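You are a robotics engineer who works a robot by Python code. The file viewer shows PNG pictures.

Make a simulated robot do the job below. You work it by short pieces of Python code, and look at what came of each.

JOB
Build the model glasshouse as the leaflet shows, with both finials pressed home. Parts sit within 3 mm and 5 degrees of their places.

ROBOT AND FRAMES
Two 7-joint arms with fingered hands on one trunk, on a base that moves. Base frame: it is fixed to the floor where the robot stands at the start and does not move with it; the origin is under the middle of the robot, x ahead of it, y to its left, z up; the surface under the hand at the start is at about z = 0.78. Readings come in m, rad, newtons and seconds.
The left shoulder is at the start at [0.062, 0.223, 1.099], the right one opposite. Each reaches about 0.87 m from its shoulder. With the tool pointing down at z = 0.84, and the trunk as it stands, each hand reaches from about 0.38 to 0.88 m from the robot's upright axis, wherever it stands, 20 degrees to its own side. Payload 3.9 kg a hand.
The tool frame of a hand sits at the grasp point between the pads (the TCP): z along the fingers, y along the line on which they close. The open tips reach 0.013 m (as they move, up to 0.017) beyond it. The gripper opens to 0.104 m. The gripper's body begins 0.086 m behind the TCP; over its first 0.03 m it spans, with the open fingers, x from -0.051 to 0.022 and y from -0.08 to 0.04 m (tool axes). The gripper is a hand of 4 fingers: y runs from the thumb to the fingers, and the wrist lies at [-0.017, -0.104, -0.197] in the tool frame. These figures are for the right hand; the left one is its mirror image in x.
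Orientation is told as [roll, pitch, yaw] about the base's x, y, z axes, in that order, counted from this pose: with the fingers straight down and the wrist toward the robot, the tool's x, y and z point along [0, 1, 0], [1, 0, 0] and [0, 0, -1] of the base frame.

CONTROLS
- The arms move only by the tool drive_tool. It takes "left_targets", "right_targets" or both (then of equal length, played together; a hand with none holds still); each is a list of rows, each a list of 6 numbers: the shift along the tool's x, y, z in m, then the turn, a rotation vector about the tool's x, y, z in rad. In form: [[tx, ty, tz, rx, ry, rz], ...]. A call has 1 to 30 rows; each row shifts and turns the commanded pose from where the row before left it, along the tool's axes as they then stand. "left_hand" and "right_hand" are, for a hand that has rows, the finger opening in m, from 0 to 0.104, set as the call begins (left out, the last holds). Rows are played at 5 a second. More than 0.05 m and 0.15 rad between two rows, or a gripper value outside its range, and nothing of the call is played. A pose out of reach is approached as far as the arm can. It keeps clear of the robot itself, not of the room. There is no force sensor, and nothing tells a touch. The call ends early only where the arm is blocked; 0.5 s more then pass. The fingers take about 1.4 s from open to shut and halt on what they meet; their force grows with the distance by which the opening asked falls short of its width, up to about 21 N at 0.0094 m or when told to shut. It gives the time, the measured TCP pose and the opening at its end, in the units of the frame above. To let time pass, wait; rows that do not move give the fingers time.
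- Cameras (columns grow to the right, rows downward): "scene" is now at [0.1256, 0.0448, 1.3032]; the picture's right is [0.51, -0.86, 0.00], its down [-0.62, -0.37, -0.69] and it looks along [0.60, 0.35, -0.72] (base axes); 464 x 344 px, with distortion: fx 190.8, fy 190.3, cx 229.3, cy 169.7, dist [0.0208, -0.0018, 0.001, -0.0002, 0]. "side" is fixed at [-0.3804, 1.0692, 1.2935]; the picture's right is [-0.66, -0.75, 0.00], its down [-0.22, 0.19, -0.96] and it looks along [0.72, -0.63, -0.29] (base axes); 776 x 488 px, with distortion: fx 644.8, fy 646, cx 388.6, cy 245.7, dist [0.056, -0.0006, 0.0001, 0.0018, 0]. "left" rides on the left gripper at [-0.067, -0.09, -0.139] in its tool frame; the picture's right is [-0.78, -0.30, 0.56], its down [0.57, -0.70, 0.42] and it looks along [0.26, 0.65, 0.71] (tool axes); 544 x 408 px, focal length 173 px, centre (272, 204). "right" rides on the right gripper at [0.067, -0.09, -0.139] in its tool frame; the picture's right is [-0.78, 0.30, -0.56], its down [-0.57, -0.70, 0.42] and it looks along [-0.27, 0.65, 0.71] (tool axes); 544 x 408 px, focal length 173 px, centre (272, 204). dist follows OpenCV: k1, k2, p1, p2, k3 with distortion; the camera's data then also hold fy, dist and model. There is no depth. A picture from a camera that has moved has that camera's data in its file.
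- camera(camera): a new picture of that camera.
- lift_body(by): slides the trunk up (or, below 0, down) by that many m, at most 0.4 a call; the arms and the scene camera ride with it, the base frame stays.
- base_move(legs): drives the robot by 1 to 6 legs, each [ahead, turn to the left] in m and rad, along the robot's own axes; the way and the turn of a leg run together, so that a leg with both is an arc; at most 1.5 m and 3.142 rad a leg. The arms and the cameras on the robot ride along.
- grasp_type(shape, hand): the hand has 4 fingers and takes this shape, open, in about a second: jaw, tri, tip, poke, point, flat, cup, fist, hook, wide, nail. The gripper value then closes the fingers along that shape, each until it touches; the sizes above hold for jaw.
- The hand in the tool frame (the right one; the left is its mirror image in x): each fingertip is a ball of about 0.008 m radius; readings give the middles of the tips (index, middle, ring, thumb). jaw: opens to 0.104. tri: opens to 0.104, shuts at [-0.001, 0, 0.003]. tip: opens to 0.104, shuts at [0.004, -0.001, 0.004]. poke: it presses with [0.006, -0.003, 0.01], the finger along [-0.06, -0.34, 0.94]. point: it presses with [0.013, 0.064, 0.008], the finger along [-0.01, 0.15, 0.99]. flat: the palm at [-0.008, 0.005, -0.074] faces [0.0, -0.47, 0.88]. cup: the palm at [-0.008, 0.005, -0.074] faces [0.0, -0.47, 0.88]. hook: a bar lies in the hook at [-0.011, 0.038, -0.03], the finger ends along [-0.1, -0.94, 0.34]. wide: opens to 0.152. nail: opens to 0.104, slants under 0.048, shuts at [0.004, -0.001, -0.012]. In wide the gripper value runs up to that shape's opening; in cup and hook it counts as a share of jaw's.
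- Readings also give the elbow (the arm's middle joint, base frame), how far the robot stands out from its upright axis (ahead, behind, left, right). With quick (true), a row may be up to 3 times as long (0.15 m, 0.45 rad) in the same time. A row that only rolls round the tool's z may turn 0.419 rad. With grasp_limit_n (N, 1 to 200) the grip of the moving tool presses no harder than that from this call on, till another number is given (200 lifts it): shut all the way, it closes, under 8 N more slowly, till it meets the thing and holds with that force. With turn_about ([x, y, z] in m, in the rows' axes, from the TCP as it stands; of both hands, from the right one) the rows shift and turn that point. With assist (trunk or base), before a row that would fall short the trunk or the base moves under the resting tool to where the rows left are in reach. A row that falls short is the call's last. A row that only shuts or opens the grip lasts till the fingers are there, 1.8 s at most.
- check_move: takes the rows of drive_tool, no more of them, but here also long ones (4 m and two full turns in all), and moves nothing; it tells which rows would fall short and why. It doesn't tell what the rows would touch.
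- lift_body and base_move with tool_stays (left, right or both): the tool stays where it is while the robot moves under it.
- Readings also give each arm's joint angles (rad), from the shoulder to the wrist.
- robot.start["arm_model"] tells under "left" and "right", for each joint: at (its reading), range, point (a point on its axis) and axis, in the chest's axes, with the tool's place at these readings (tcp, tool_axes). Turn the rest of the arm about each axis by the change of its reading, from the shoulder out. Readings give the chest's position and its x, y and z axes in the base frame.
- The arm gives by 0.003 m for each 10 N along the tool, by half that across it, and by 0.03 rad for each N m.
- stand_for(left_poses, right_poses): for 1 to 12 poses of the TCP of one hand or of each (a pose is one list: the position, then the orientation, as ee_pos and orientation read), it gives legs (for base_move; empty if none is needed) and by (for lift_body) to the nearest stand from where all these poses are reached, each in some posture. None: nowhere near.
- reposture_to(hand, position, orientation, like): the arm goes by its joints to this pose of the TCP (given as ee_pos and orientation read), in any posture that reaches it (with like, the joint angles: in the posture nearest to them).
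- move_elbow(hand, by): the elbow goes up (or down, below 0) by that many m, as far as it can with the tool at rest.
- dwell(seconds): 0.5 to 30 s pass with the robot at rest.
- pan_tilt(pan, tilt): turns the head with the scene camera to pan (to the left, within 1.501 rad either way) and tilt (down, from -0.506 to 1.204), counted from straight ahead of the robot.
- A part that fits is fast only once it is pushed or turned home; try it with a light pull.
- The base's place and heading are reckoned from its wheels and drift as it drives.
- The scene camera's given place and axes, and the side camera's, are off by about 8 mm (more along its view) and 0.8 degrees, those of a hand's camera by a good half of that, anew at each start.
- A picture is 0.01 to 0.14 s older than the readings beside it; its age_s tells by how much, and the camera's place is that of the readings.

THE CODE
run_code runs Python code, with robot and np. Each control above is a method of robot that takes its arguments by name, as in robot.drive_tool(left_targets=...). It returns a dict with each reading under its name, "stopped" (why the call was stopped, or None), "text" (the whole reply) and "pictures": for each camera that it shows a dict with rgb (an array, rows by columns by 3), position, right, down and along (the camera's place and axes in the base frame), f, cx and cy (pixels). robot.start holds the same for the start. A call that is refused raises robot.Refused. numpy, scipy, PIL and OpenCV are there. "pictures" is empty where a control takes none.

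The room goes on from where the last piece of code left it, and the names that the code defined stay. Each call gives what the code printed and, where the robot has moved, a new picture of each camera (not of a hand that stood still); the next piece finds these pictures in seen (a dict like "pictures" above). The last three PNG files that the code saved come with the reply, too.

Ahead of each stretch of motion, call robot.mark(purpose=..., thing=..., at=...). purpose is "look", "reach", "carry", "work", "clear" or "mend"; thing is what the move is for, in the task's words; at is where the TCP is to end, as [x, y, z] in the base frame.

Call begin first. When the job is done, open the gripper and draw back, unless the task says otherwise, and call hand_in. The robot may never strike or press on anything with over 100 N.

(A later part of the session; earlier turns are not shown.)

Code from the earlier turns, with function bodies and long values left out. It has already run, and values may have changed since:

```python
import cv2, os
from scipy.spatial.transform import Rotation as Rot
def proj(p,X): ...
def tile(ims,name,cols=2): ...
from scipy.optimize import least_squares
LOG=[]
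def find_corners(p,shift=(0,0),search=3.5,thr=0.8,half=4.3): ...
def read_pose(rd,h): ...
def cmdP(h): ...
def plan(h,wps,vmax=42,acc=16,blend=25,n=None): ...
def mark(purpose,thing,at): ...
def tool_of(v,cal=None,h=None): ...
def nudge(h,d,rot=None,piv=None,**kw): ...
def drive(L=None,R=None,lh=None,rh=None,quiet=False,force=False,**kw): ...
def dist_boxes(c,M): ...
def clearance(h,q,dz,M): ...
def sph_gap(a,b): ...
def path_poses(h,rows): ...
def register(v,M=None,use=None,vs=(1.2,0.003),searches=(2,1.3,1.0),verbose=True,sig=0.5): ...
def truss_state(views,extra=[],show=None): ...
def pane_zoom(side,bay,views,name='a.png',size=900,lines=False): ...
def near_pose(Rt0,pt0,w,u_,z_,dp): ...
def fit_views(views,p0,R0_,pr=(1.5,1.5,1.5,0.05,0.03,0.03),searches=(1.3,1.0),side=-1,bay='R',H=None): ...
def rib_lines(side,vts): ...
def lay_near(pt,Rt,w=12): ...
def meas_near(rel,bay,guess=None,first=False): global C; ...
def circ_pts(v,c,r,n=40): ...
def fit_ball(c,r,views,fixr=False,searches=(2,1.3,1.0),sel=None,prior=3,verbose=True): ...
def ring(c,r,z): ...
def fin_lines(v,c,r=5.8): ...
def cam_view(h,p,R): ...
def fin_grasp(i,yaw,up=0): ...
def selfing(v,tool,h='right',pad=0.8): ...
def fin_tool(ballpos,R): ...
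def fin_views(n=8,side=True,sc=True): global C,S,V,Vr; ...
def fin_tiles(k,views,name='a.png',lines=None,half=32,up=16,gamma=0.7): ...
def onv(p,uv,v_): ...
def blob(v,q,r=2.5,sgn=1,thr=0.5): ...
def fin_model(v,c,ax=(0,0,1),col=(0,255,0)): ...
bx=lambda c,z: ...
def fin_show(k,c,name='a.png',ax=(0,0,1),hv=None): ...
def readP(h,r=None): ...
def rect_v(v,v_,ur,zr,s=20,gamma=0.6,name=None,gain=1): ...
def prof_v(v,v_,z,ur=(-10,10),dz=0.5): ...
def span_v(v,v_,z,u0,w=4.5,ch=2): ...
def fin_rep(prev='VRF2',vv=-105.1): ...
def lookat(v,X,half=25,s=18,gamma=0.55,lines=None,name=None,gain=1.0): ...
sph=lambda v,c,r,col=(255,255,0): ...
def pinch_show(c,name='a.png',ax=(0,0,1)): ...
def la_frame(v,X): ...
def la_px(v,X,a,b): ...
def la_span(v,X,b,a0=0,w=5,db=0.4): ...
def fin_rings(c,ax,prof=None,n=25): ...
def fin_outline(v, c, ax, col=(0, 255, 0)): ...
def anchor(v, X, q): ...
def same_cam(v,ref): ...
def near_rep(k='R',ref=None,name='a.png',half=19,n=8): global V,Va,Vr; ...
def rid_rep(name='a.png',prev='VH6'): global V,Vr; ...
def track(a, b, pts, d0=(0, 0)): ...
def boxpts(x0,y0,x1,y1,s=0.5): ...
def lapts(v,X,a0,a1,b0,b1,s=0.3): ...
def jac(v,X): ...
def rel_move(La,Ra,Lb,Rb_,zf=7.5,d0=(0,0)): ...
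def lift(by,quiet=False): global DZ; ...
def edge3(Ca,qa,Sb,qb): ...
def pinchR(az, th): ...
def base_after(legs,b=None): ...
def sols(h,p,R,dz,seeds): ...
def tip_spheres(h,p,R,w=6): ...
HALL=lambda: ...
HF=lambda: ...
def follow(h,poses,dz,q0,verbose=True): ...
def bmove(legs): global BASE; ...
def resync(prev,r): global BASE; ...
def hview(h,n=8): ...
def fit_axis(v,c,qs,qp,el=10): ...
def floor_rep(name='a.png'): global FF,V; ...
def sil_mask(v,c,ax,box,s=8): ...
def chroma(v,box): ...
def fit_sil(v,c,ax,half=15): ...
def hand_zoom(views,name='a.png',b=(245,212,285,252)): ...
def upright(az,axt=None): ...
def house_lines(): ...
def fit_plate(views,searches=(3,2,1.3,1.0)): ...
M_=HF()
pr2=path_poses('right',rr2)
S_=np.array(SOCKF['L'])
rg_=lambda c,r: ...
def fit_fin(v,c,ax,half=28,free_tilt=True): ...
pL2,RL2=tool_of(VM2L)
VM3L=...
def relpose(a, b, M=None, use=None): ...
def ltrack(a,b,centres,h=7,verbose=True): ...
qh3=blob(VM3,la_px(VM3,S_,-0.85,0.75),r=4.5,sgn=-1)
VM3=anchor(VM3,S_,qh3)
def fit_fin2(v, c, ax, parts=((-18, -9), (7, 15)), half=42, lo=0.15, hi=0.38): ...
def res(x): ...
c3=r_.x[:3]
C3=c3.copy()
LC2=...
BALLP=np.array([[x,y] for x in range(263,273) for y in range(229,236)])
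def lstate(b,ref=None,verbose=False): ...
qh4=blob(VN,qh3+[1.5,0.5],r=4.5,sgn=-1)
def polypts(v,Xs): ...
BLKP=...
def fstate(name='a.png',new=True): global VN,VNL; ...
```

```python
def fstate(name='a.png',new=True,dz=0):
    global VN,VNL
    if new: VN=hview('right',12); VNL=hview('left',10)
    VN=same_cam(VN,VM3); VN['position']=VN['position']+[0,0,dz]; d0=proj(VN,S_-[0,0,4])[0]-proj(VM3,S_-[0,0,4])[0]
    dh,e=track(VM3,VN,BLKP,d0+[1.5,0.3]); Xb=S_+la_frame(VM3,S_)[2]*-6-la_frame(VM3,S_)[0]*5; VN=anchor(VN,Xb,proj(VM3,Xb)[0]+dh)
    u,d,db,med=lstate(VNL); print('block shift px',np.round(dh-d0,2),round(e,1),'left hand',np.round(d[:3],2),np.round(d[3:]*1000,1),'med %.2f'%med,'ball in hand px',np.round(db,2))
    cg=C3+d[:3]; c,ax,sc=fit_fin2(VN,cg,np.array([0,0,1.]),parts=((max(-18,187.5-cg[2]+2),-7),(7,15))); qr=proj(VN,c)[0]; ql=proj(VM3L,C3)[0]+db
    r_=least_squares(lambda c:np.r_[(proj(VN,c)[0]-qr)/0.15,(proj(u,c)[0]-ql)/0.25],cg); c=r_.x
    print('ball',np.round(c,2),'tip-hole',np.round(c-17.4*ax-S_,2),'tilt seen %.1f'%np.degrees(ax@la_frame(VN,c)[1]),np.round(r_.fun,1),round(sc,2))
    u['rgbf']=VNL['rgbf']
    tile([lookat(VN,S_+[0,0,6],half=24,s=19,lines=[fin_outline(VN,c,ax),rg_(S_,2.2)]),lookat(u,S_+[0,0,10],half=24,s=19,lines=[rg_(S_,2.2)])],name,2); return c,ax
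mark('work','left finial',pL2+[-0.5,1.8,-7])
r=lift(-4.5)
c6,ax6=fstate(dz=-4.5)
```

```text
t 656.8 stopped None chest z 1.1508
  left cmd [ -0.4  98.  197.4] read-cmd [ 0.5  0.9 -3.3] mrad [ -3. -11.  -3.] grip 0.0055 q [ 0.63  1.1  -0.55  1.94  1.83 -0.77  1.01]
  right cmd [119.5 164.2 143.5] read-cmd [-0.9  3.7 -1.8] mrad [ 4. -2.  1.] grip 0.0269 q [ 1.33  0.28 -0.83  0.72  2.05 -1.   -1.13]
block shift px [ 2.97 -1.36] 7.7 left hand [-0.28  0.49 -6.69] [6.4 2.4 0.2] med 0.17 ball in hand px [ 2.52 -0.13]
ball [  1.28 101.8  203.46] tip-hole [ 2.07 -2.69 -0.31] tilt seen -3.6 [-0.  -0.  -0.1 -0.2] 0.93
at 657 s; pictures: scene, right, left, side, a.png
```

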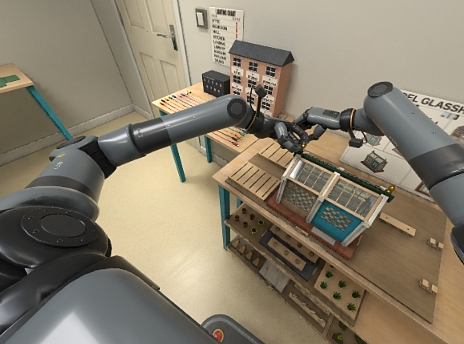

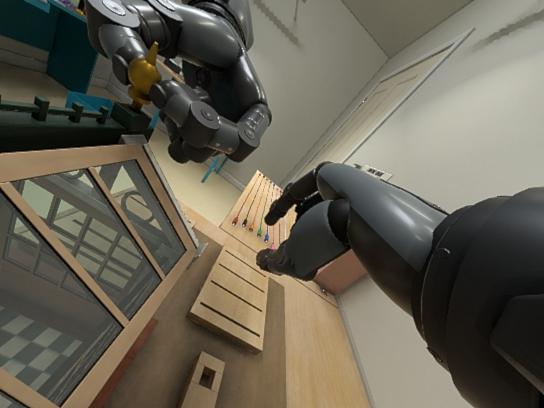

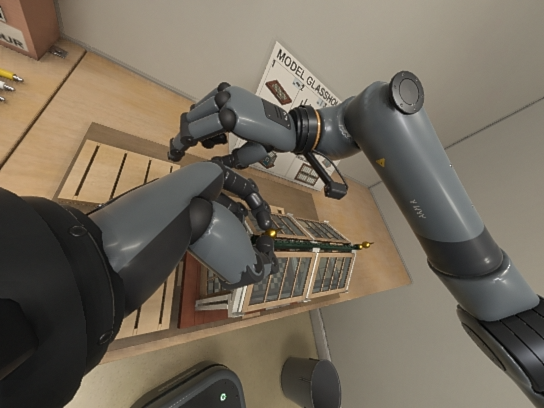

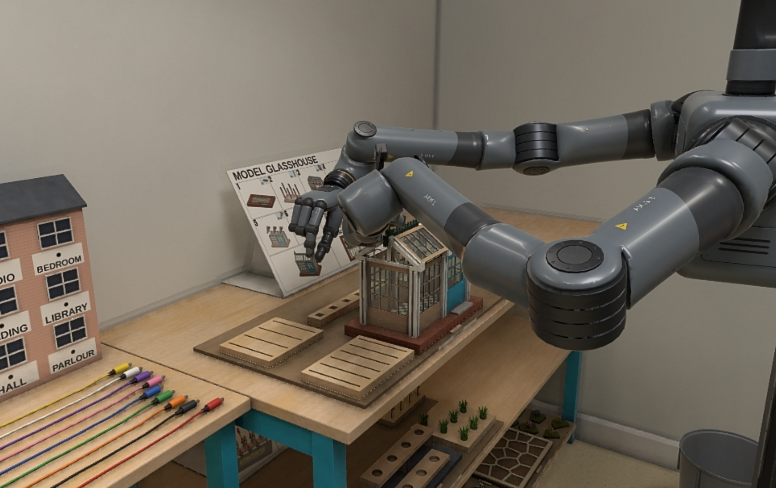

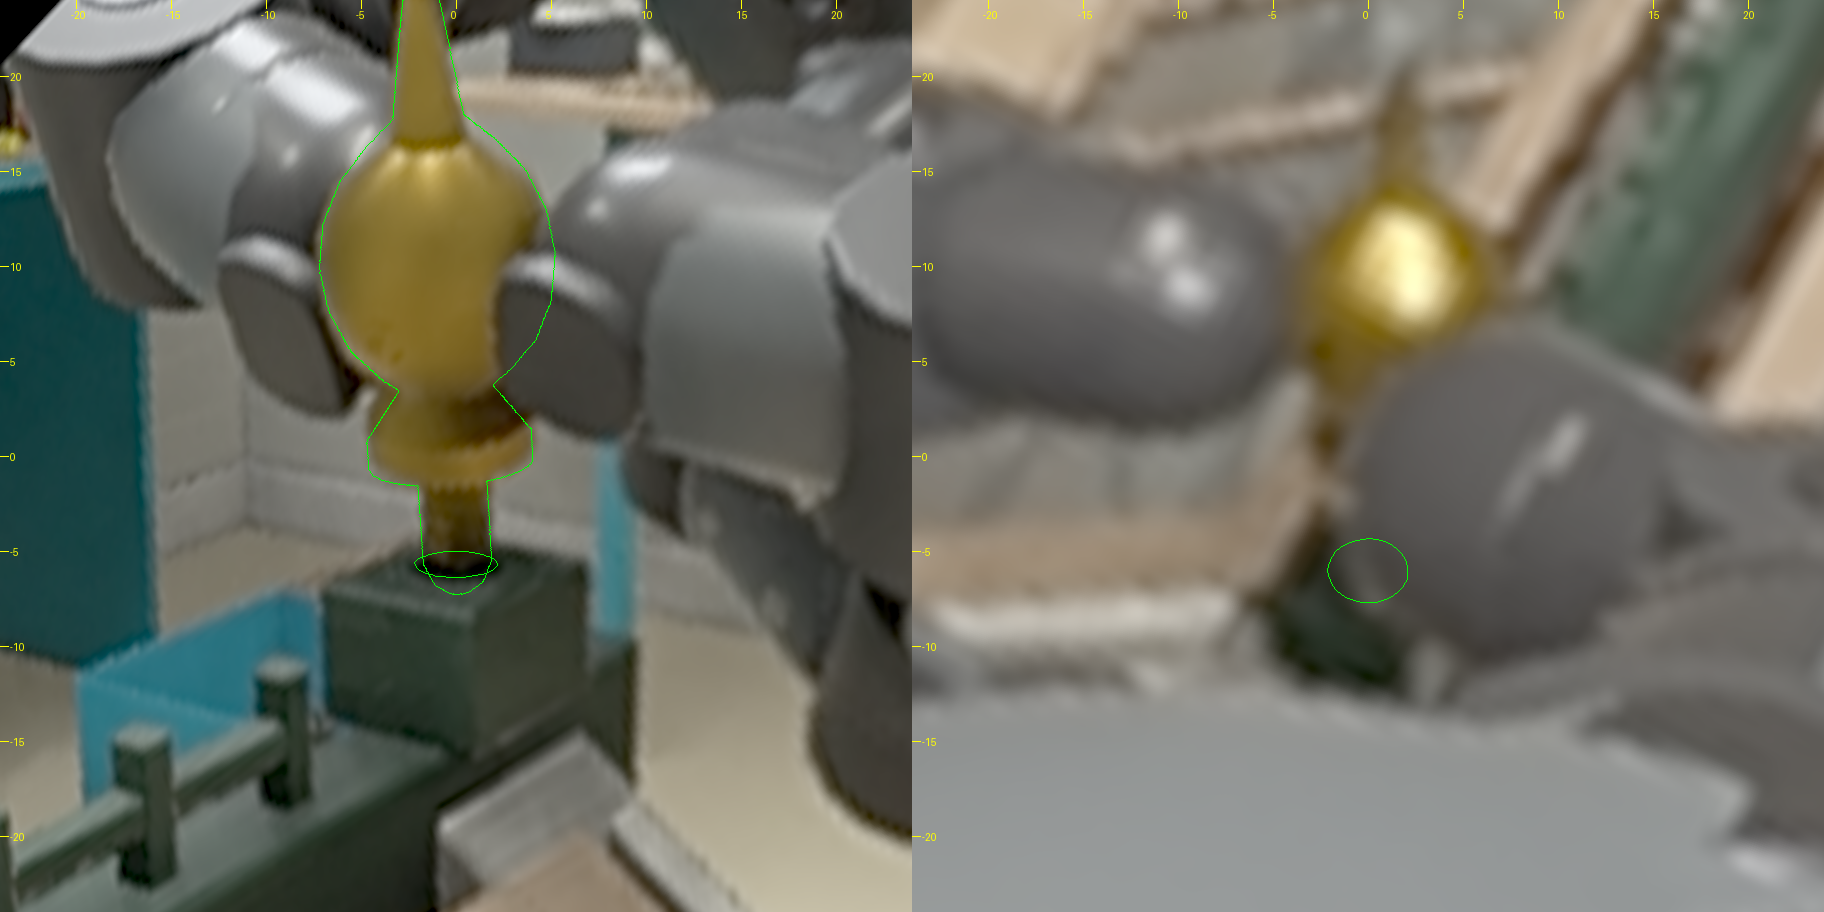

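```python
VM6,VM6L=VN,VNL
u6,d6,db6,_=lstate(VM6L); u6['rgbf']=VM6L['rgbf']
tile([lookat(VM3,S_+[0,0,20],half=24,s=19,gamma=0.5),lookat(VM6,S_+[0,0,15],half=24,s=19,gamma=0.5)],'a.png',2)
hand_zoom([VM3L,VM6L],'b.png',b=(248,215,288,255))
lookat(VM6,S_+[0,0,3],half=9,s=50,gamma=0.4,name='c.png')
print(LOG[-1]['left_grip_width'],[np.round(x['left_tips'],4) if 'left_tips' in x else None for x in LOG[-2:]]); print([k for k in LOG[-1]])
```

```text
0.0055 [None, None]
['stopped', 'text', 'clock', 'left_ee_pos', 'left_orientation', 'left_grip_width', 'left_shape', 'left_fingertips', 'left_joint angles', 'left_elbow', 'right_ee_pos', 'right_orientation', 'right_grip_width', 'right_shape', 'right_fingertips', 'right_joint angles', 'right_elbow', 'trunk travel left (down, up)', 'robot x, y, heading', 'stands out', 'chest position', 'chest axes', 'head pan, tilt', 'cmd']
at 657 s; pictures: a.png, b.png, c.png
```

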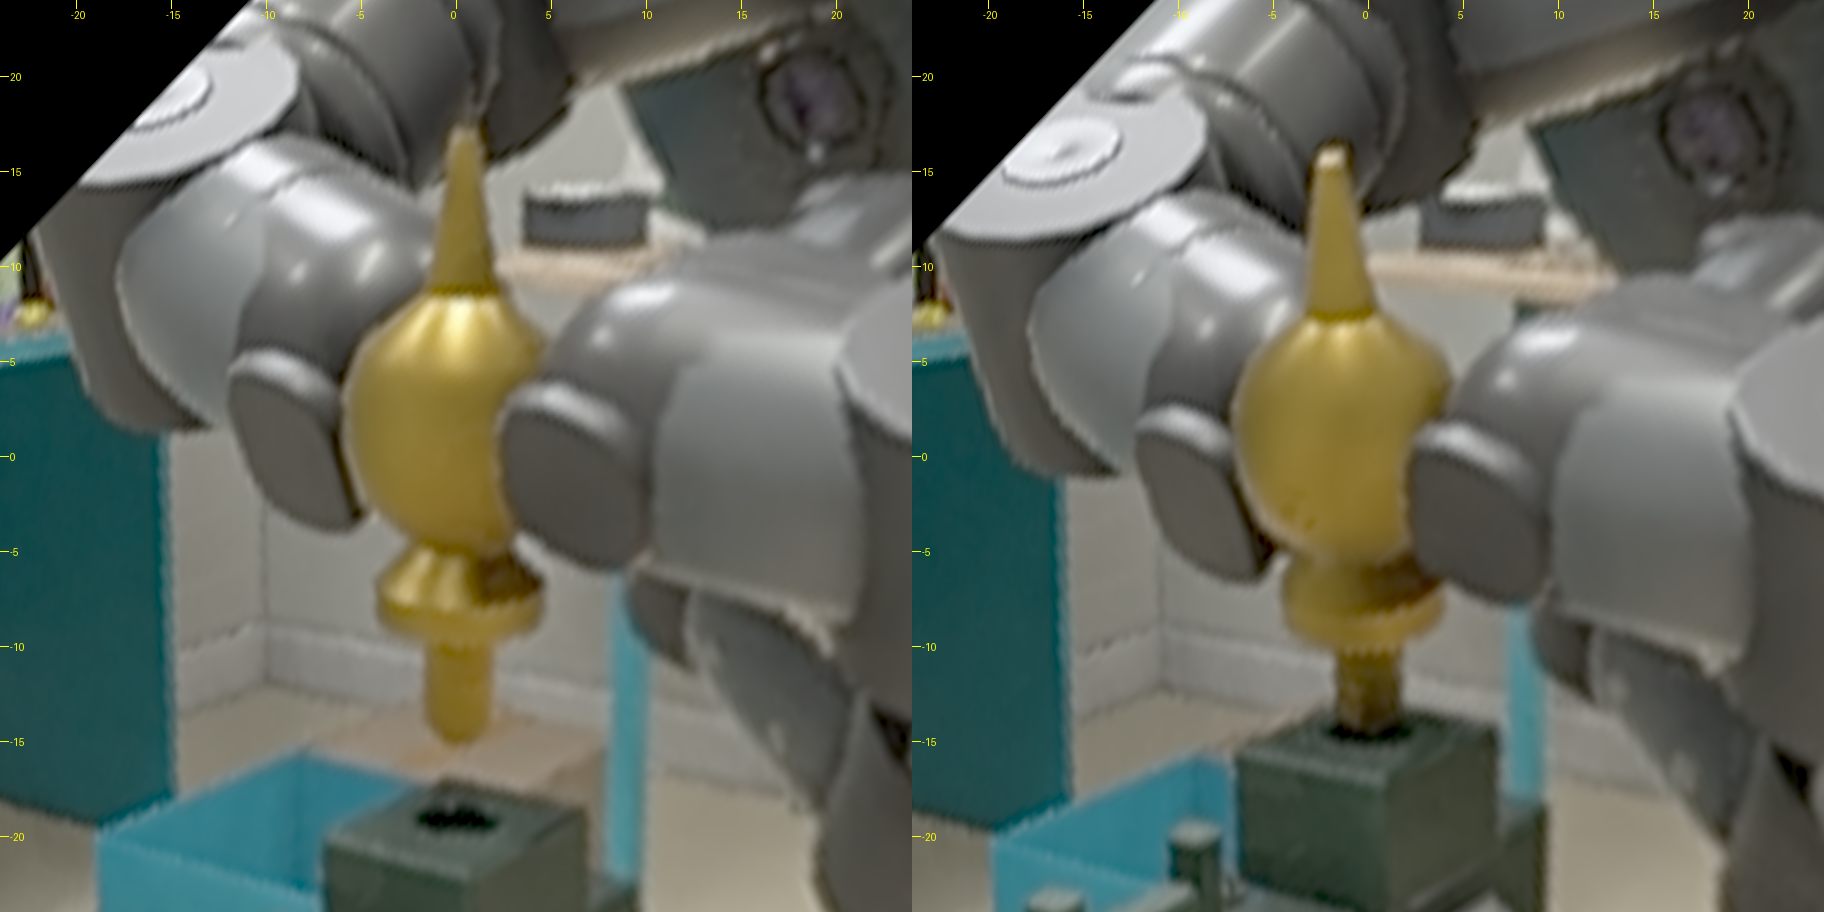

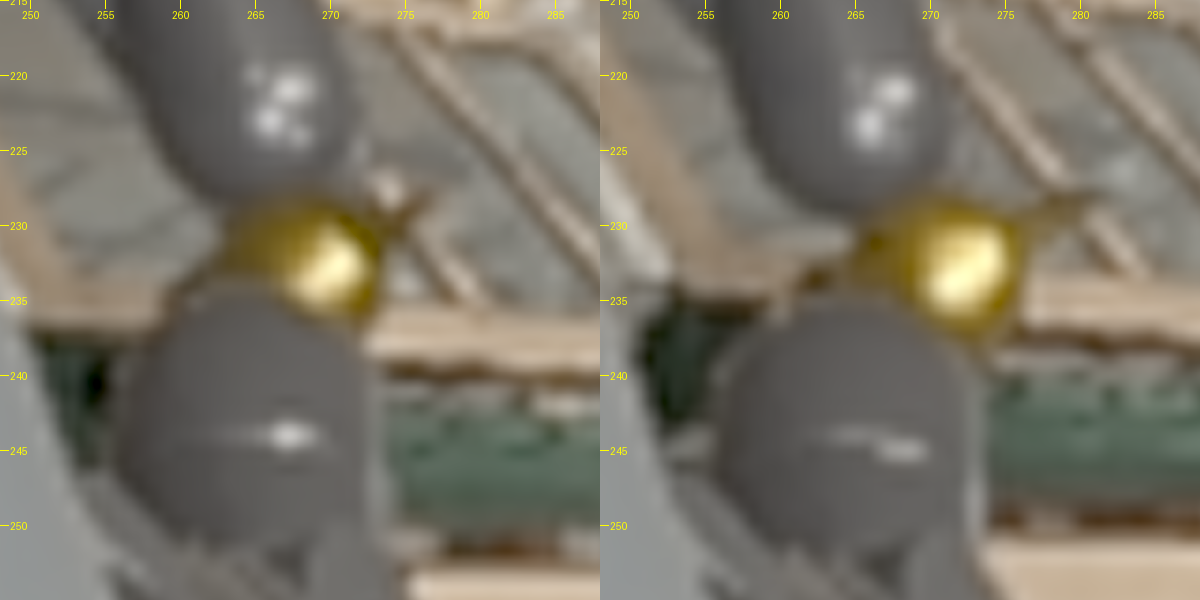

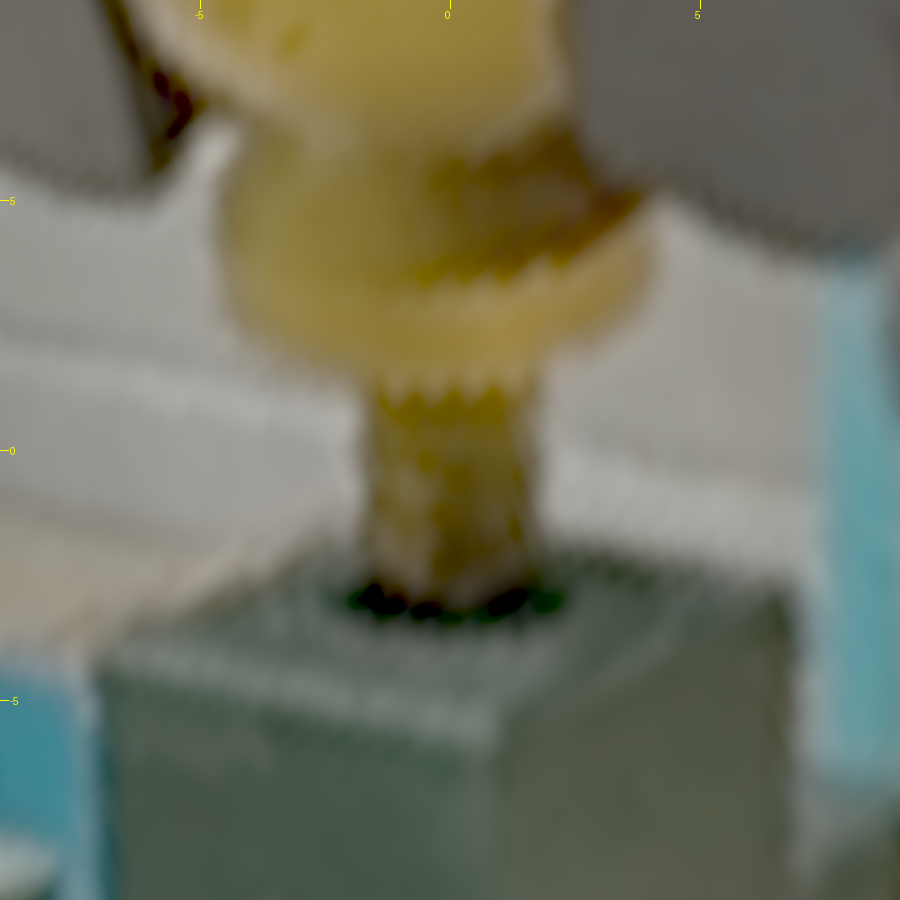

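```python
for x in LOG[-8:]:
    p_,R_=read_pose(x,'left'); ft=(np.array(x['left_fingertips'])*1000-p_)@R_ if np.abs(np.array(x['left_fingertips'])).max()>0.3 else np.array(x['left_fingertips'])*1000
    print(x['clock'],x['chest position'],x['trunk travel left (down, up)'],x['left_grip_width'],np.round(ft[[0,3]],1).tolist(),np.round(x['left_joint angles'],3))
print(LOG[-1]['text'])
# earlier lifts
for i,x in enumerate(LOG):
    if i>0 and x['chest position'][2]!=LOG[i-1]['chest position'][2] and x['clock']>430: print(i,x['clock'],x['chest position'][2],x['trunk travel left (down, up)'],x['text'][:60].replace('\n',' '))
```

```text
644.2 [-0.0353, 0.0194, 1.1536] [-0.606, 0.334] 0.0051 [[-8.2, 7.4, -11.2], [-0.5, -13.2, -13.4]] [ 1.599  1.754 -1.669  1.806  2.868 -0.723  0.379]
646.7 [-0.035, 0.0201, 1.1513] [-0.606, 0.334] 0.0053 [[-8.2, 7.4, -11.2], [-0.5, -12.2, -13.7]] [ 0.29   1.433 -0.089  1.868  2.203 -0.916  0.852]
650.3 [-0.0343, 0.0185, 1.1548] [-0.606, 0.334] 0.0053 [[-8.2, 7.4, -11.2], [0.1, -13.6, -12.7]] [ 0.648  1.107 -0.525  1.946  1.834 -0.824  1.056]
651.8 [-0.0344, 0.0185, 1.1548] [-0.606, 0.334] 0.0053 [[-8.2, 7.4, -11.2], [0.1, -13.6, -12.7]] [ 0.625  1.087 -0.538  1.944  1.81  -0.789  1.025]
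653.9 [-0.0348, 0.0194, 1.1508] [-0.606, 0.334] 0.0056 [[-8.2, 7.4, -11.2], [-1.3, -12.7, -13.3]] [ 0.644  1.107 -0.555  1.948  1.831 -0.777  1.026]
654.9 [-0.0348, 0.0195, 1.1508] [-0.606, 0.334] 0.0056 [[-8.2, 7.4, -11.2], [-1.3, -12.7, -13.3]] [ 0.628  1.112 -0.548  1.953  1.836 -0.775  1.016]
656.0 [-0.0348, 0.0194, 1.1508] [-0.606, 0.334] 0.0056 [[-8.2, 7.4, -11.2], [-1.3, -12.7, -13.3]] [ 0.634  1.108 -0.55   1.948  1.834 -0.777  1.016]
656.8 [-0.0348, 0.0194, 1.1508] [-0.601, 0.339] 0.0055 [[-7.8, 7.4, -11.8], [0.0, -13.9, -13.1]] [ 0.628  1.103 -0.553  1.943  1.833 -0.773  1.007]
clock: 656.8
left_ee_pos: [0.4387, 0.3489, 1.0061]
left_orientation: [-1.207, 0.305, 0.282]
left_grip_width: 0.0055
left_shape: nail
left_fingertips: [[-0.0078, 0.0074, -0.0118], [0.0111, -0.0017, -0.0549], [0.0297, -0.0054, -0.0625], [0.0, -0.0139, -0.0131]]
left_joint angles: [0.628, 1.103, -0.553, 1.943, 1.833, -0.773, 1.007]
left_elbow: [-0.0442, 0.5285, 1.0629]
right_ee_pos: [0.5323, 0.4491, 0.9536]
right_orientation: [-0.003, -0.493, 1.936]
right_grip_width: 0.0269
right_shape: tip
right_fingertips: [[0.0087, 0.0216, 0.0035], [-0.011, -0.0039, -0.0458], [-0.0298, -0.0071, -0.0536], [0.0, -0.0235, 0.0026]]
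right_joint angles: [1.328, 0.281, -0.826, 0.716, 2.053, -0.995, -1.134]
right_elbow: [0.3939, 0.0089, 1.1106]
trunk travel left (down, up): [-0.601, 0.339]
robot x, y, heading: [-0.0335, 0.0142, 0.48]
stands out: [0.748, 0.241, 0.535, 0.293]
chest position: [-0.0348, 0.0194, 1.1508]
chest axes: [[0.8858, 0.4641, -0.0002], [-0.4641, 0.8858, 0.0], [0.0001, 0.0001, 1.0]]
head pan, tilt: [0.534, 0.805]
215 433.6 1.1648 [-0.615, 0.325] clock: 433.6 left_ee_pos: [0.45, 0.1668, 1.0242] left_orient
218 441.9 1.1631 [-0.615, 0.325] clock: 441.9 left_ee_pos: [0.4631, 0.1728, 1.0513] left_orie
219 446.3 1.163 [-0.615, 0.325] clock: 446.3 left_ee_pos: [0.5127, 0.5712, 0.873] left_orien
222 453.4 1.1606 [-0.615, 0.325] clock: 453.4 left_ee_pos: [0.4233, 0.2679, 1.0278] left_orie
225 458.1 1.1634 [-0.615, 0.325] clock: 458.1 left_ee_pos: [0.4167, 0.2635, 1.007] left_orien
232 474.1 1.1549 [-0.61, 0.33] clock: 474.1 left_ee_pos: [0.5516, 0.4146, 0.9679] left_orie
238 482.5 1.1581 [-0.61, 0.33] clock: 482.5 left_ee_pos: [0.6285, 0.1503, 0.9525] left_orie
240 488.7 1.1578 [-0.61, 0.33] clock: 488.7 left_ee_pos: [0.6289, 0.1506, 0.9521] left_orie
241 520.3 1.1542 [-0.61, 0.33] clock: 520.3 left_ee_pos: [0.5633, 0.384, 0.9681] left_orien
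242 521.5 1.1543 [-0.61, 0.33] clock: 521.5 left_ee_pos: [0.5633, 0.384, 0.9682] left_orien
246 533.2 1.1553 [-0.61, 0.33] clock: 533.2 left_ee_pos: [0.5633, 0.384, 0.9681] left_orien
247 539.2 1.1595 [-0.61, 0.33] clock: 539.2 left_ee_pos: [0.5632, 0.3845, 0.9682] left_orie
248 541.7 1.159 [-0.61, 0.33] clock: 541.7 left_ee_pos: [0.6312, 0.1519, 0.9519] left_orie
250 544.4 1.1591 [-0.61, 0.33] clock: 544.4 left_ee_pos: [0.6316, 0.1516, 0.9521] left_orie
251 545.3 1.1593 [-0.61, 0.33] clock: 545.3 left_ee_pos: [0.6309, 0.1523, 0.9524] left_orie
252 546.0 1.1592 [-0.61, 0.33] clock: 546.0 left_ee_pos: [0.631, 0.1524, 0.9523] left_orien
253 548.1 1.1542 [-0.61, 0.33] clock: 548.1 left_ee_pos: [0.6081, 0.2023, 0.9573] left_orie
254 549.1 1.1541 [-0.61, 0.33] clock: 549.1 left_ee_pos: [0.6086, 0.2021, 0.9572] left_orie
255 549.9 1.1542 [-0.61, 0.33] clock: 549.9 left_ee_pos: [0.6082, 0.2029, 0.9582] left_orie
260 557.4 1.1541 [-0.606, 0.334] clock: 557.4 left_ee_pos: [0.6083, 0.2029, 0.9543] left_orie
261 558.6 1.1542 [-0.606, 0.334] clock: 558.6 left_ee_pos: [0.6079, 0.2028, 0.9545] left_orie
263 562.4 1.1534 [-0.606, 0.334] clock: 562.4 left_ee_pos: [0.6084, 0.203, 0.9541] left_orien
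264 563.7 1.1533 [-0.606, 0.334] clock: 563.7 left_ee_pos: [0.6083, 0.203, 0.9542] left_orien
265 565.2 1.1545 [-0.606, 0.334] clock: 565.2 left_ee_pos: [0.6077, 0.2027, 0.9546] left_orie
266 566.2 1.1544 [-0.606, 0.334] clock: 566.2 left_ee_pos: [0.6079, 0.2027, 0.9545] left_orie
267 568.3 1.1543 [-0.606, 0.334] clock: 568.3 left_ee_pos: [0.6083, 0.2028, 0.9542] left_orie
268 572.6 1.1541 [-0.606, 0.334] clock: 572.6 left_ee_pos: [0.4429, 0.2971, 1.0785] left_orie
269 574.6 1.1554 [-0.607, 0.333] clock: 574.6 left_ee_pos: [0.2377, 0.2361, 1.08] left_orient
270 580.1 0.7541 [-0.207, 0.733] clock: 580.1 left_ee_pos: [0.2394, 0.2368, 0.6797] left_orie
271 582.9 0.5652 [-0.017, 0.923] clock: 582.9 left_ee_pos: [0.2399, 0.238, 0.4894] left_orien
272 583.8 0.5651 [-0.017, 0.923] clock: 583.8 left_ee_pos: [0.2398, 0.2381, 0.489] left_orien
273 588.8 0.567 [-0.017, 0.923] clock: 588.8 left_ee_pos: [0.2911, 0.2139, 0.0601] left_orie
274 590.6 0.5636 [-0.017, 0.923] clock: 590.6 left_ee_pos: [0.2919, 0.2157, 0.0227] left_orie
275 592.1 0.5637 [-0.017, 0.923] clock: 592.1 left_ee_pos: [0.2932, 0.2158, 0.0161] left_orie
276 593.5 0.5636 [-0.017, 0.923] clock: 593.5 left_ee_pos: [0.2927, 0.2154, 0.0332] left_orie
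279 598.9 0.5646 [-0.017, 0.923] clock: 598.9 left_ee_pos: [0.2954, 0.2202, 0.0012] left_orie
281 601.1 0.5645 [-0.017, 0.923] clock: 601.1 left_ee_pos: [0.2942, 0.2165, -0.0026] left_ori
282 603.0 0.5639 [-0.017, 0.923] clock: 603.0 left_ee_pos: [0.293, 0.2167, 0.0188] left_orien
284 612.0 0.5851 [-0.037, 0.903] clock: 612.0 left_ee_pos: [0.2932, 0.2155, 0.0397] left_orie
287 628.7 0.6135 [-0.067, 0.873] clock: 628.7 left_ee_pos: [0.2937, 0.2164, 0.0675] left_orie
288 634.1 0.6122 [-0.067, 0.873] clock: 634.1 left_ee_pos: [0.2188, 0.3343, 0.5294] left_orie
289 639.6 1.0139 [-0.467, 0.473] clock: 639.6 left_ee_pos: [0.2184, 0.3327, 0.9293] left_orie
290 641.8 1.1532 [-0.607, 0.333] clock: 641.8 left_ee_pos: [0.2187, 0.3338, 1.0691] left_orie
291 644.2 1.1536 [-0.606, 0.334] clock: 644.2 left_ee_pos: [0.3489, 0.5049, 1.07] left_orient
292 646.7 1.1513 [-0.606, 0.334] clock: 646.7 left_ee_pos: [0.3486, 0.5053, 1.0706] left_orie
293 650.3 1.1548 [-0.606, 0.334] clock: 650.3 left_ee_pos: [0.4383, 0.3497, 1.0262] left_orie
295 653.9 1.1508 [-0.606, 0.334] clock: 653.9 left_ee_pos: [0.4402, 0.3472, 1.0142] left_orie
at 657 s; pictures: none, as the robot has not moved
```

```python
DZ=0.052
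pL6,RL6=tool_of({**u6,'cam':'left'}); c6=np.array([1.2,101.9,203.3]); ax6=np.array([0.06,-0.2,0.978]); ax6/=np.linalg.norm(ax6); tip6=c6-17.4*ax6; print(np.round(tip6-S_,2))
BL6=RL6.T@(c6-pL6); print('ball in tool',np.round(BL6,1))
w_=np.cross(ax6,[0,0,1]); w_=w_/np.linalg.norm(w_)*np.arccos(ax6[2]); dR=Rot.from_rotvec(w_).as_matrix(); print(np.degrees(w_))
Rn=dR@RL6; ph=S_+[0,0,10.5]-Rn@BL6
L_=[s for s in tip_spheres('left',ph,Rn,0) if (Rn.T@(s[0]-ph))[2]<-10]+[(ph+Rn@np.array(x),8) for x in ((-7.8,7.4,-11.8),(0,-13.9,-13.1))]
g_=[(round(dist_boxes(c,M_)-r,1),np.round(c),r) for c,r in L_]; g_.sort(key=lambda x:x[0]); print(g_[:6])
pc,Rc=cmdP('left'); offp=pL6-pc; offR=RL6@Rc.T; print(np.round(offp,1))
p1=pc+ax6*3.5; p2=S_+[0,0,17.4+6.5]-Rn@BL6-offp; R2=offR.T@Rn
rl=plan('left',[(p1,Rc,2),(p2,R2,10)],acc=4,blend=1); pl_=path_poses('left',rl); fl_=follow('left',pl_,DZ,LOG[-1]['left_joint angles'])
for a,f in zip(pl_,fl_): print(np.round(a[0]+offp+offR@a[1]@(BL6-17.4*RL6.T@ax6)-S_,1),round(f[2],2),clearance('left',f[0],DZ,M_))
print(round(sph_gap(tip_spheres('left',ph,Rn,0),tip_spheres('right',*cmdP('right'),27))))
```

```text
[ 0.06  0.28 -0.12]
ball in tool [-6.  -2.1 -7.9]
[-11.5436  -3.4631   0.    ]
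[(np.float64(3.4), array([-12., 112., 195.]), 8), (np.float64(3.9), array([ 10., 108., 197.]), 8), (np.float64(5.5), array([ 11., 133., 182.]), 10), (np.float64(6.8), array([  6., 137., 163.]), 10), (np.float64(9.1), array([-17., 119., 198.]), 10), (np.float64(16.5), array([ 24., 139., 159.]), 11)]
[ 1.  -1.3 -2.8]
[ 0.1 -0.   1.3] 0.56 {'upper': 396, 'fore': 183, 'j6': 176, 'wrist': 98, 'cam': 167}
[ 0.2 -0.3  3.2] 0.56 {'upper': 395, 'fore': 184, 'j6': 177, 'wrist': 99, 'cam': 168}
[ 0.2 -0.3  3.5] 0.57 {'upper': 394, 'fore': 184, 'j6': 177, 'wrist': 99, 'cam': 168}
[ 0.2 -0.3  3.8] 0.57 {'upper': 393, 'fore': 184, 'j6': 176, 'wrist': 99, 'cam': 169}
[ 0.2 -0.3  4.3] 0.58 {'upper': 393, 'fore': 184, 'j6': 176, 'wrist': 98, 'cam': 169}
[ 0.1 -0.2  4.7] 0.58 {'upper': 392, 'fore': 184, 'j6': 176, 'wrist': 98, 'cam': 169}
[ 0.1 -0.1  5.2] 0.59 {'upper': 391, 'fore': 184, 'j6': 175, 'wrist': 98, 'cam': 169}
[ 0.1 -0.1  5.7] 0.59 {'upper': 389, 'fore': 184, 'j6': 175, 'wrist': 97, 'cam': 169}
[ 0.  -0.   6.1] 0.6 {'upper': 388, 'fore': 184, 'j6': 175, 'wrist': 97, 'cam': 169}
[ 0.  -0.   6.4] 0.61 {'upper': 387, 'fore': 183, 'j6': 174, 'wrist': 97, 'cam': 169}
[-0.   0.   6.5] 0.61 {'upper': 386, 'fore': 183, 'j6': 174, 'wrist': 97, 'cam': 169}
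44
at 657 s; pictures: none, as the robot has not moved
```

```python
mark('mend','left finial',p2+offp)
r=drive(L=rl)
VM7=hview('right',12); VM7L=hview('left',10)
VM7=same_cam(VM7,VM6); dh,e=track(VM6,VM7,BLKP+np.round(proj(VM6,S_)[0]-proj(VM3,S_)[0]).astype(int)); qh7=blob(VM7,proj(VM6,S_)[0]+dh,r=4.5,sgn=-1); print(dh,qh7-proj(VM6,S_)[0]); VM7=anchor(VM7,S_,qh7)
c7,ax7,sc=fit_fin2(VM7,S_+[0,0,23.9],np.array([0,0,1.])); print(np.round(c7,2),np.round(ax7,3),sc,'ball in hand',track(VM6L,VM7L,BALLP+[3,0]))
tile([lookat(VM7,S_+[0,0,19],half=24,s=19,gamma=0.5,lines=[fin_outline(VM7,c7,ax7),rg_(S_,2.2)]),lookat(VM3,S_+[0,0,19],half=24,s=19,gamma=0.5)],'a.png',2)
hand_zoom([VM3L,VM6L,VM7L],'b.png',b=(248,215,288,255))
```

```text
t 659.8 stopped None chest z 1.1508
  left cmd [ -1.   99.6 205.6] read-cmd [ 0.4  0.7 -4.1] mrad [ 2. -3. -4.] grip 0.0044 q [ 0.51  1.01 -0.43  1.9   2.   -0.74  0.83]
  right cmd [119.5 164.2 143.5] read-cmd [-0.8  3.8 -1.8] mrad [ 2. -2.  1.] grip 0.0269 q [ 1.33  0.28 -0.83  0.72  2.05 -1.   -1.13]
[0.4011 0.7075] [0.2795 0.838 ]
[ -0.89 104.44 210.38] [-0.047 -0.032  0.998] 0.9408446901524296 ball in hand (array([1.212, 0.106]), np.float64(9.041468602682285))
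at 660 s; pictures: scene, left, side, a.png, b.png
```

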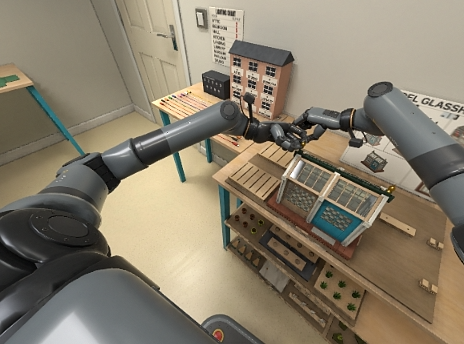

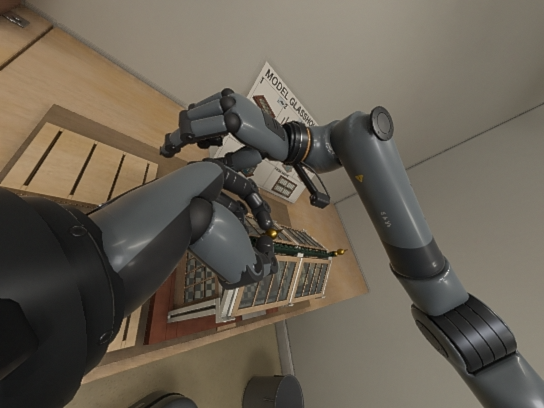

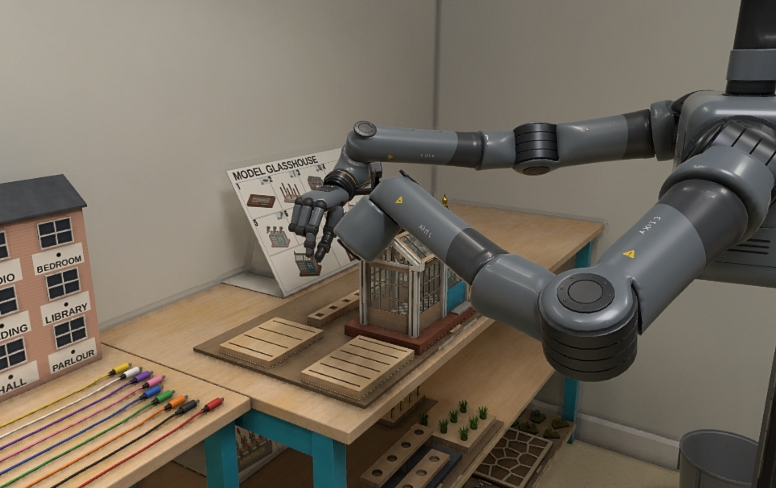

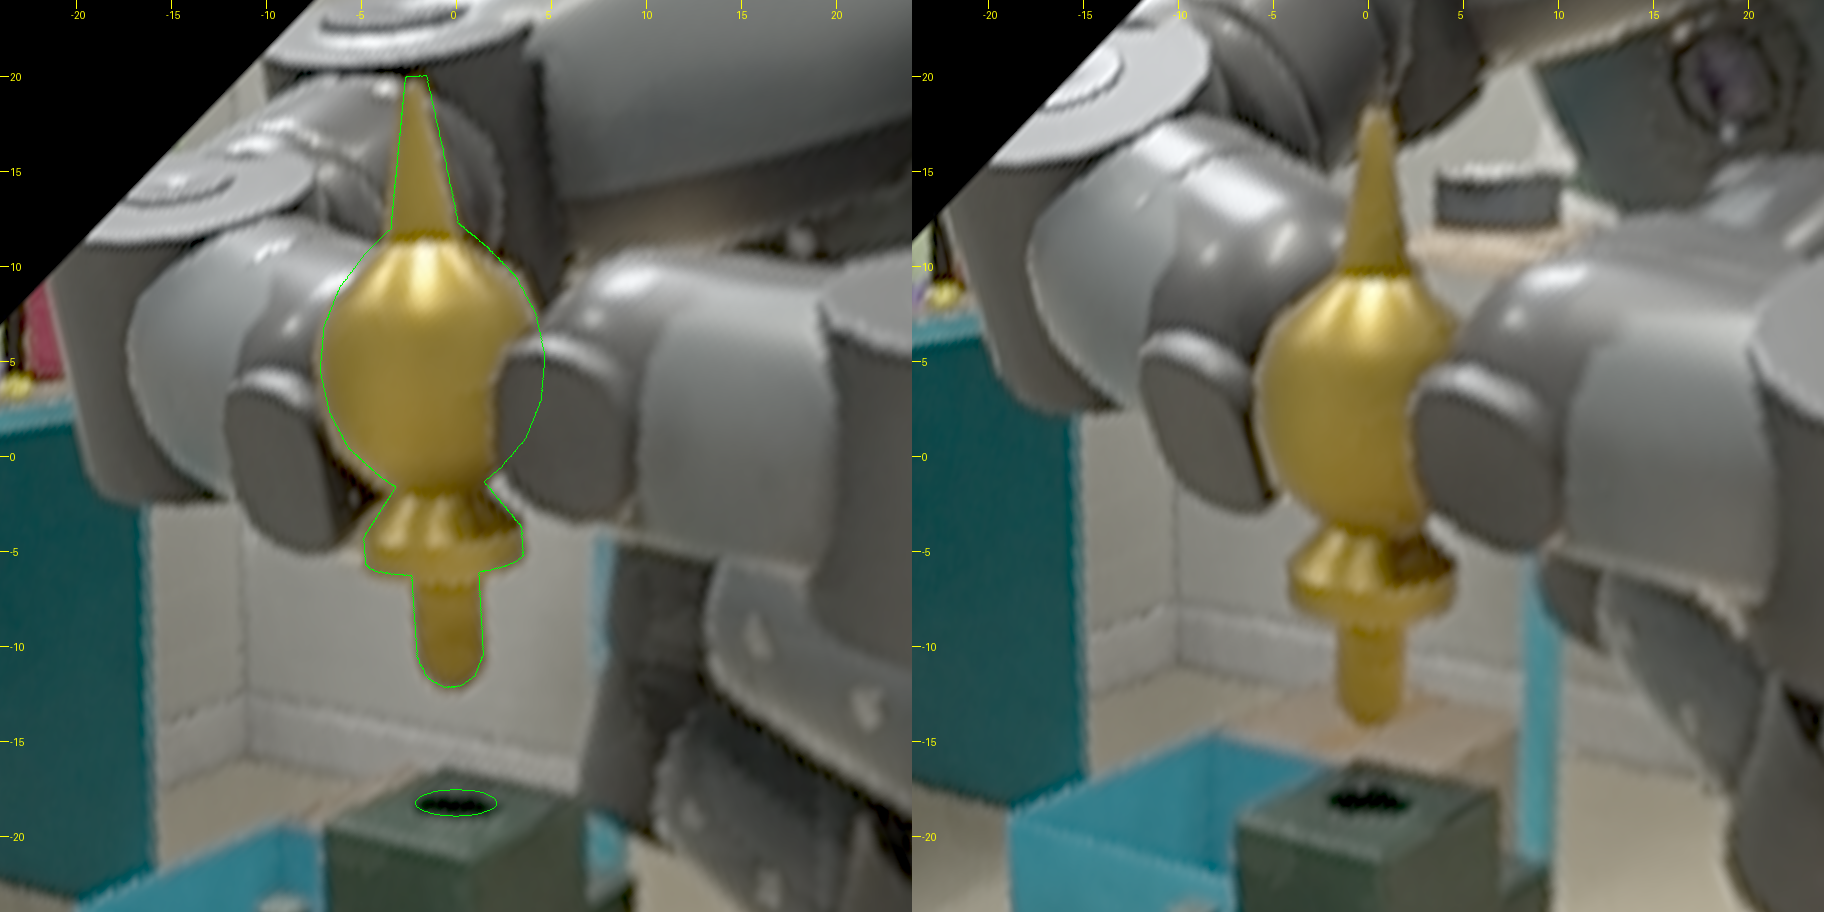

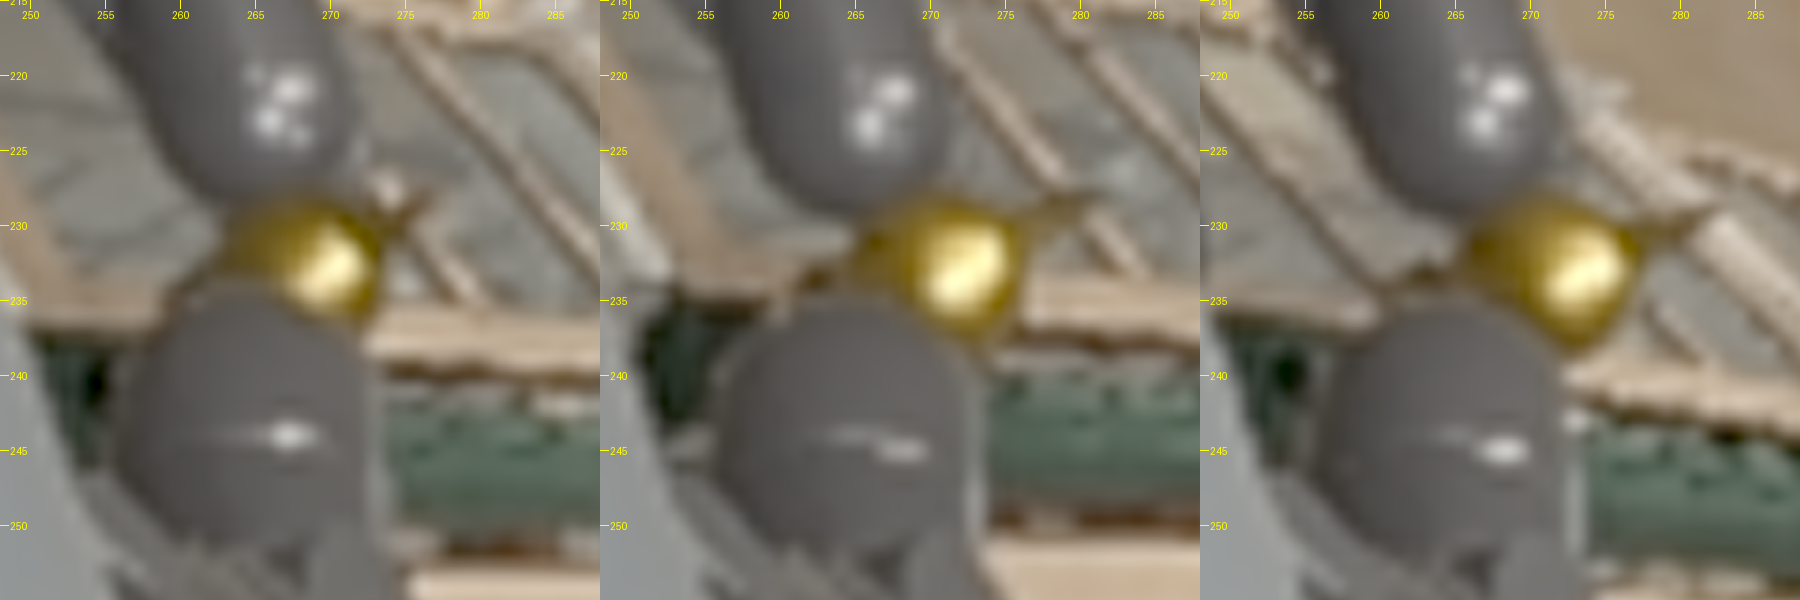

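```python
Vt=hview('left',10); print(track(VM7L,Vt,BALLP+[4,0]),np.round(np.array(LOG[-1]['left_fingertips'])[[0,3]]*1000,1))
VM7L['ck']=find_corners(VM7L,thr=0.8); register(VM7L,HALL()); pL7,RL7=tool_of(VM7L); print(np.round(pL7,1),np.round(pL7+RL7@BL6,1),proj(VM7L,S_),blob(VM7L,[254,240],r=2.2,sgn=-1))
qr_=LOG[-1]['right_joint angles']; LS_=tip_spheres('left',pL7,RL7,0)
PR1=(np.array([128.1,83.4,169.8]),pr2[-1][1])
rr4=plan('right',[(PR1[0]+[0,0,0],PR1[1])],vmax=30,acc=12); pr4=path_poses('right',rr4); fr4=follow('right',pr4,DZ,qr_)
print([(round(min(dist_boxes(c,M_)-r for c,r in tip_spheres('right',b[0],b[1],27))),min(clearance('right',f[0],DZ,M_).values()),round(sph_gap(tip_spheres('right',b[0],b[1],27),LS_)),round(f[2],2)) for b,f in zip(pr4,fr4)]); print(np.round(fr4[-1][0],2))
tile([lookat(VM7L,S_+[0,0,18],half=20,s=22,gamma=0.6,lines=[rg_(S_,2.2),bx(S_-[0,0.5,0],186.4)]),lookat(VM7L,S_+[0,0,18],half=20,s=22,gamma=0.45)],'a.png',2)
```

```text
(array([ 0.0015, -0.001 ]), np.float64(0.38488208770752874)) [[ -7.8   7.4 -11.8]
 [  0.3 -12.6 -13.2]]
reg left 130 med 0.28 bias -0.10 dv [ 0.9  0.6  0.8  1.5 -1.4 -1.9]
[ -0.8  98.5 201. ] [ -0.7 105.3 208.5] [[253.9488 239.6717]] [253.755  239.9466]
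[(43, 39, 43, np.float64(0.7)), (41, 36, 44, np.float64(0.76)), (37, 37, 46, np.float64(0.85)), (35, 35, 50, np.float64(0.93)), (35, 35, 54, np.float64(1.02)), (38, 38, 60, np.float64(1.02)), (42, 40, 66, np.float64(0.94)), (45, 37, 69, np.float64(0.91)), (46, 37, 71, np.float64(0.89))]
[ 1.09  0.77 -1.03  1.62  1.14 -0.51  0.2 ]
at 660 s; pictures: a.png
```

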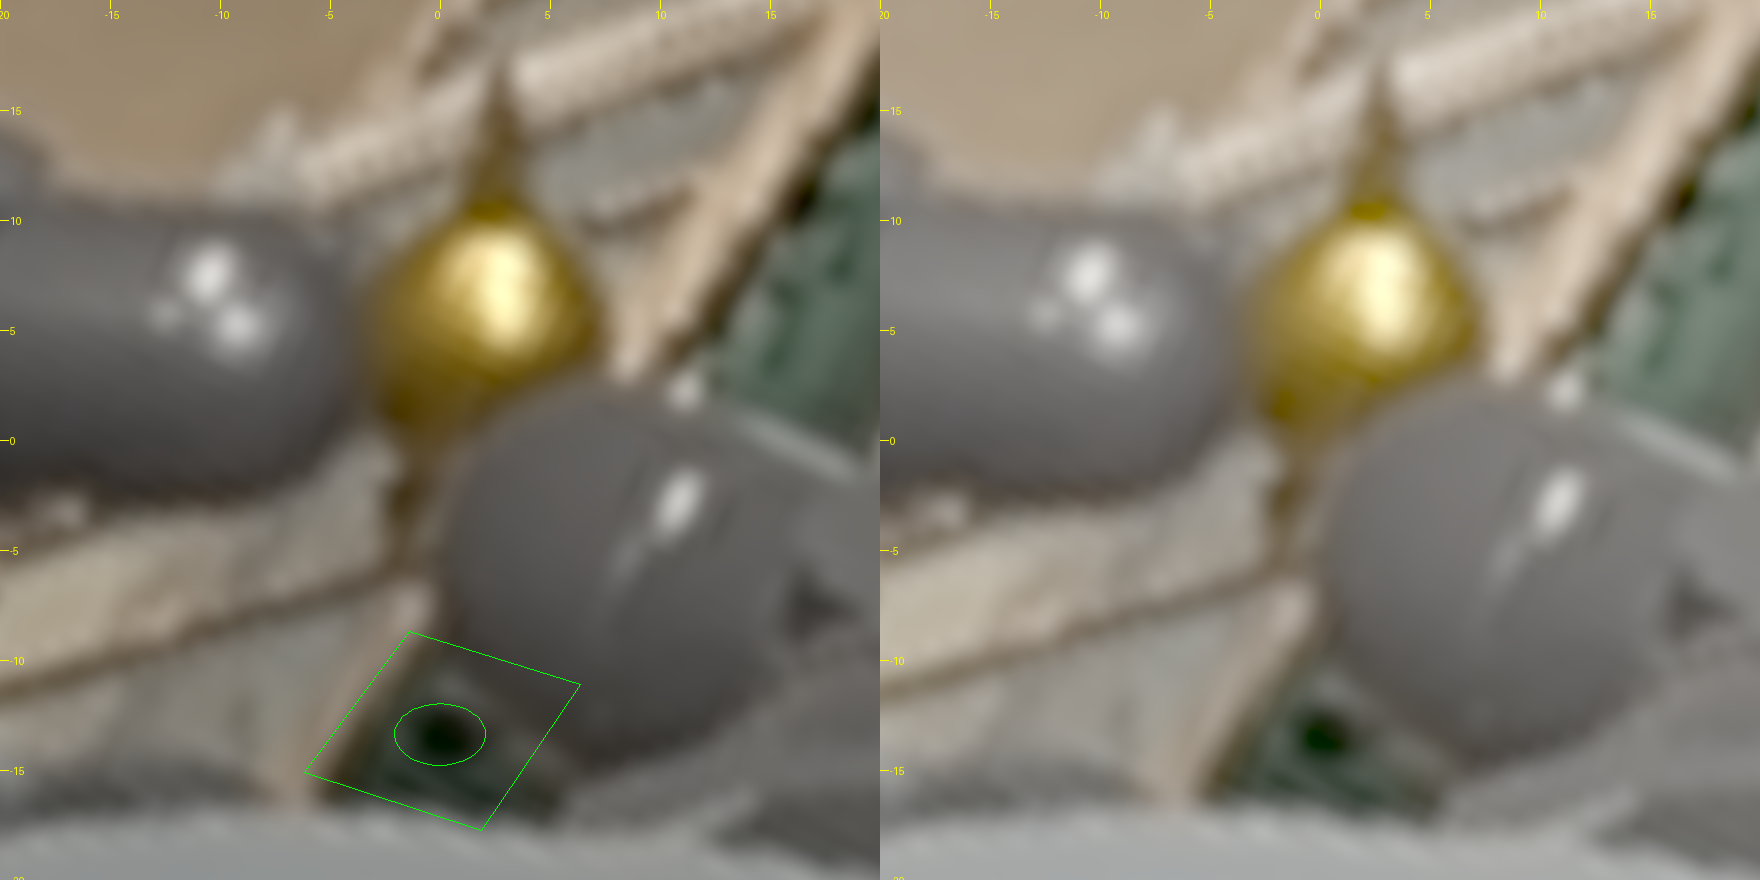

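```python
mark('look','left finial',PR1[0])
r=drive(R=rr4); print(clearance('right',r['right_joint angles'],DZ,M_))
VM8=hview('right',12); VM8L=hview('left',10)
VM8['ck']=find_corners(VM8,thr=0.8); register(VM8,HALL()); qh8=blob(VM8,proj(VM8,S_)[0],r=4,sgn=-1); print(qh8,proj(VM8,S_)); VM8=anchor(VM8,S_,qh8)
print('ball in hand',track(VM7L,VM8L,BALLP+[4,0]))
c8,ax8,sc=fit_fin2(VM8,c7,np.array([0,0,1.])); print(np.round(c8,2),np.round(ax8,3),sc)
lookat(VM8,S_+[0,0,17],half=24,s=19,gamma=0.5,lines=[fin_outline(VM8,c8,ax8),rg_(S_,2.2)],name='a.png')
hand_zoom([VM7L,VM8L],'b.png',b=(248,215,288,255))
```

```text
t 662.0 stopped None chest z 1.1482
  left cmd [ -1.   99.6 205.6] read-cmd [ 0.4  0.7 -4.1] mrad [ 2. -3. -4.] grip 0.0041 q [ 0.51  1.01 -0.43  1.9   1.99 -0.74  0.84]
  right cmd [128.1  83.4 169.8] read-cmd [-1.   4.6 -1.1] mrad [-1. -3.  2.] grip 0.0269 q [ 1.34  0.87 -1.39  1.62  1.12 -0.28  0.44]
{'upper': 264, 'fore': 32, 'j6': 35, 'wrist': 61, 'cam': 44}
reg right 172 med 0.39 bias -0.06 dv [ 1.2  0.1  0.1 -2.6  0.9 -4.1]
[133.4822 153.5542] [[132.3122 156.2759]]
ball in hand (array([ 0.0842, -0.3507]), np.float64(2.819672054467188))
[ -0.69 104.21 209.74] [-0.028  0.     1.   ] 0.7908346069328872
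at 662 s; pictures: scene, right, side, a.png, b.png
```

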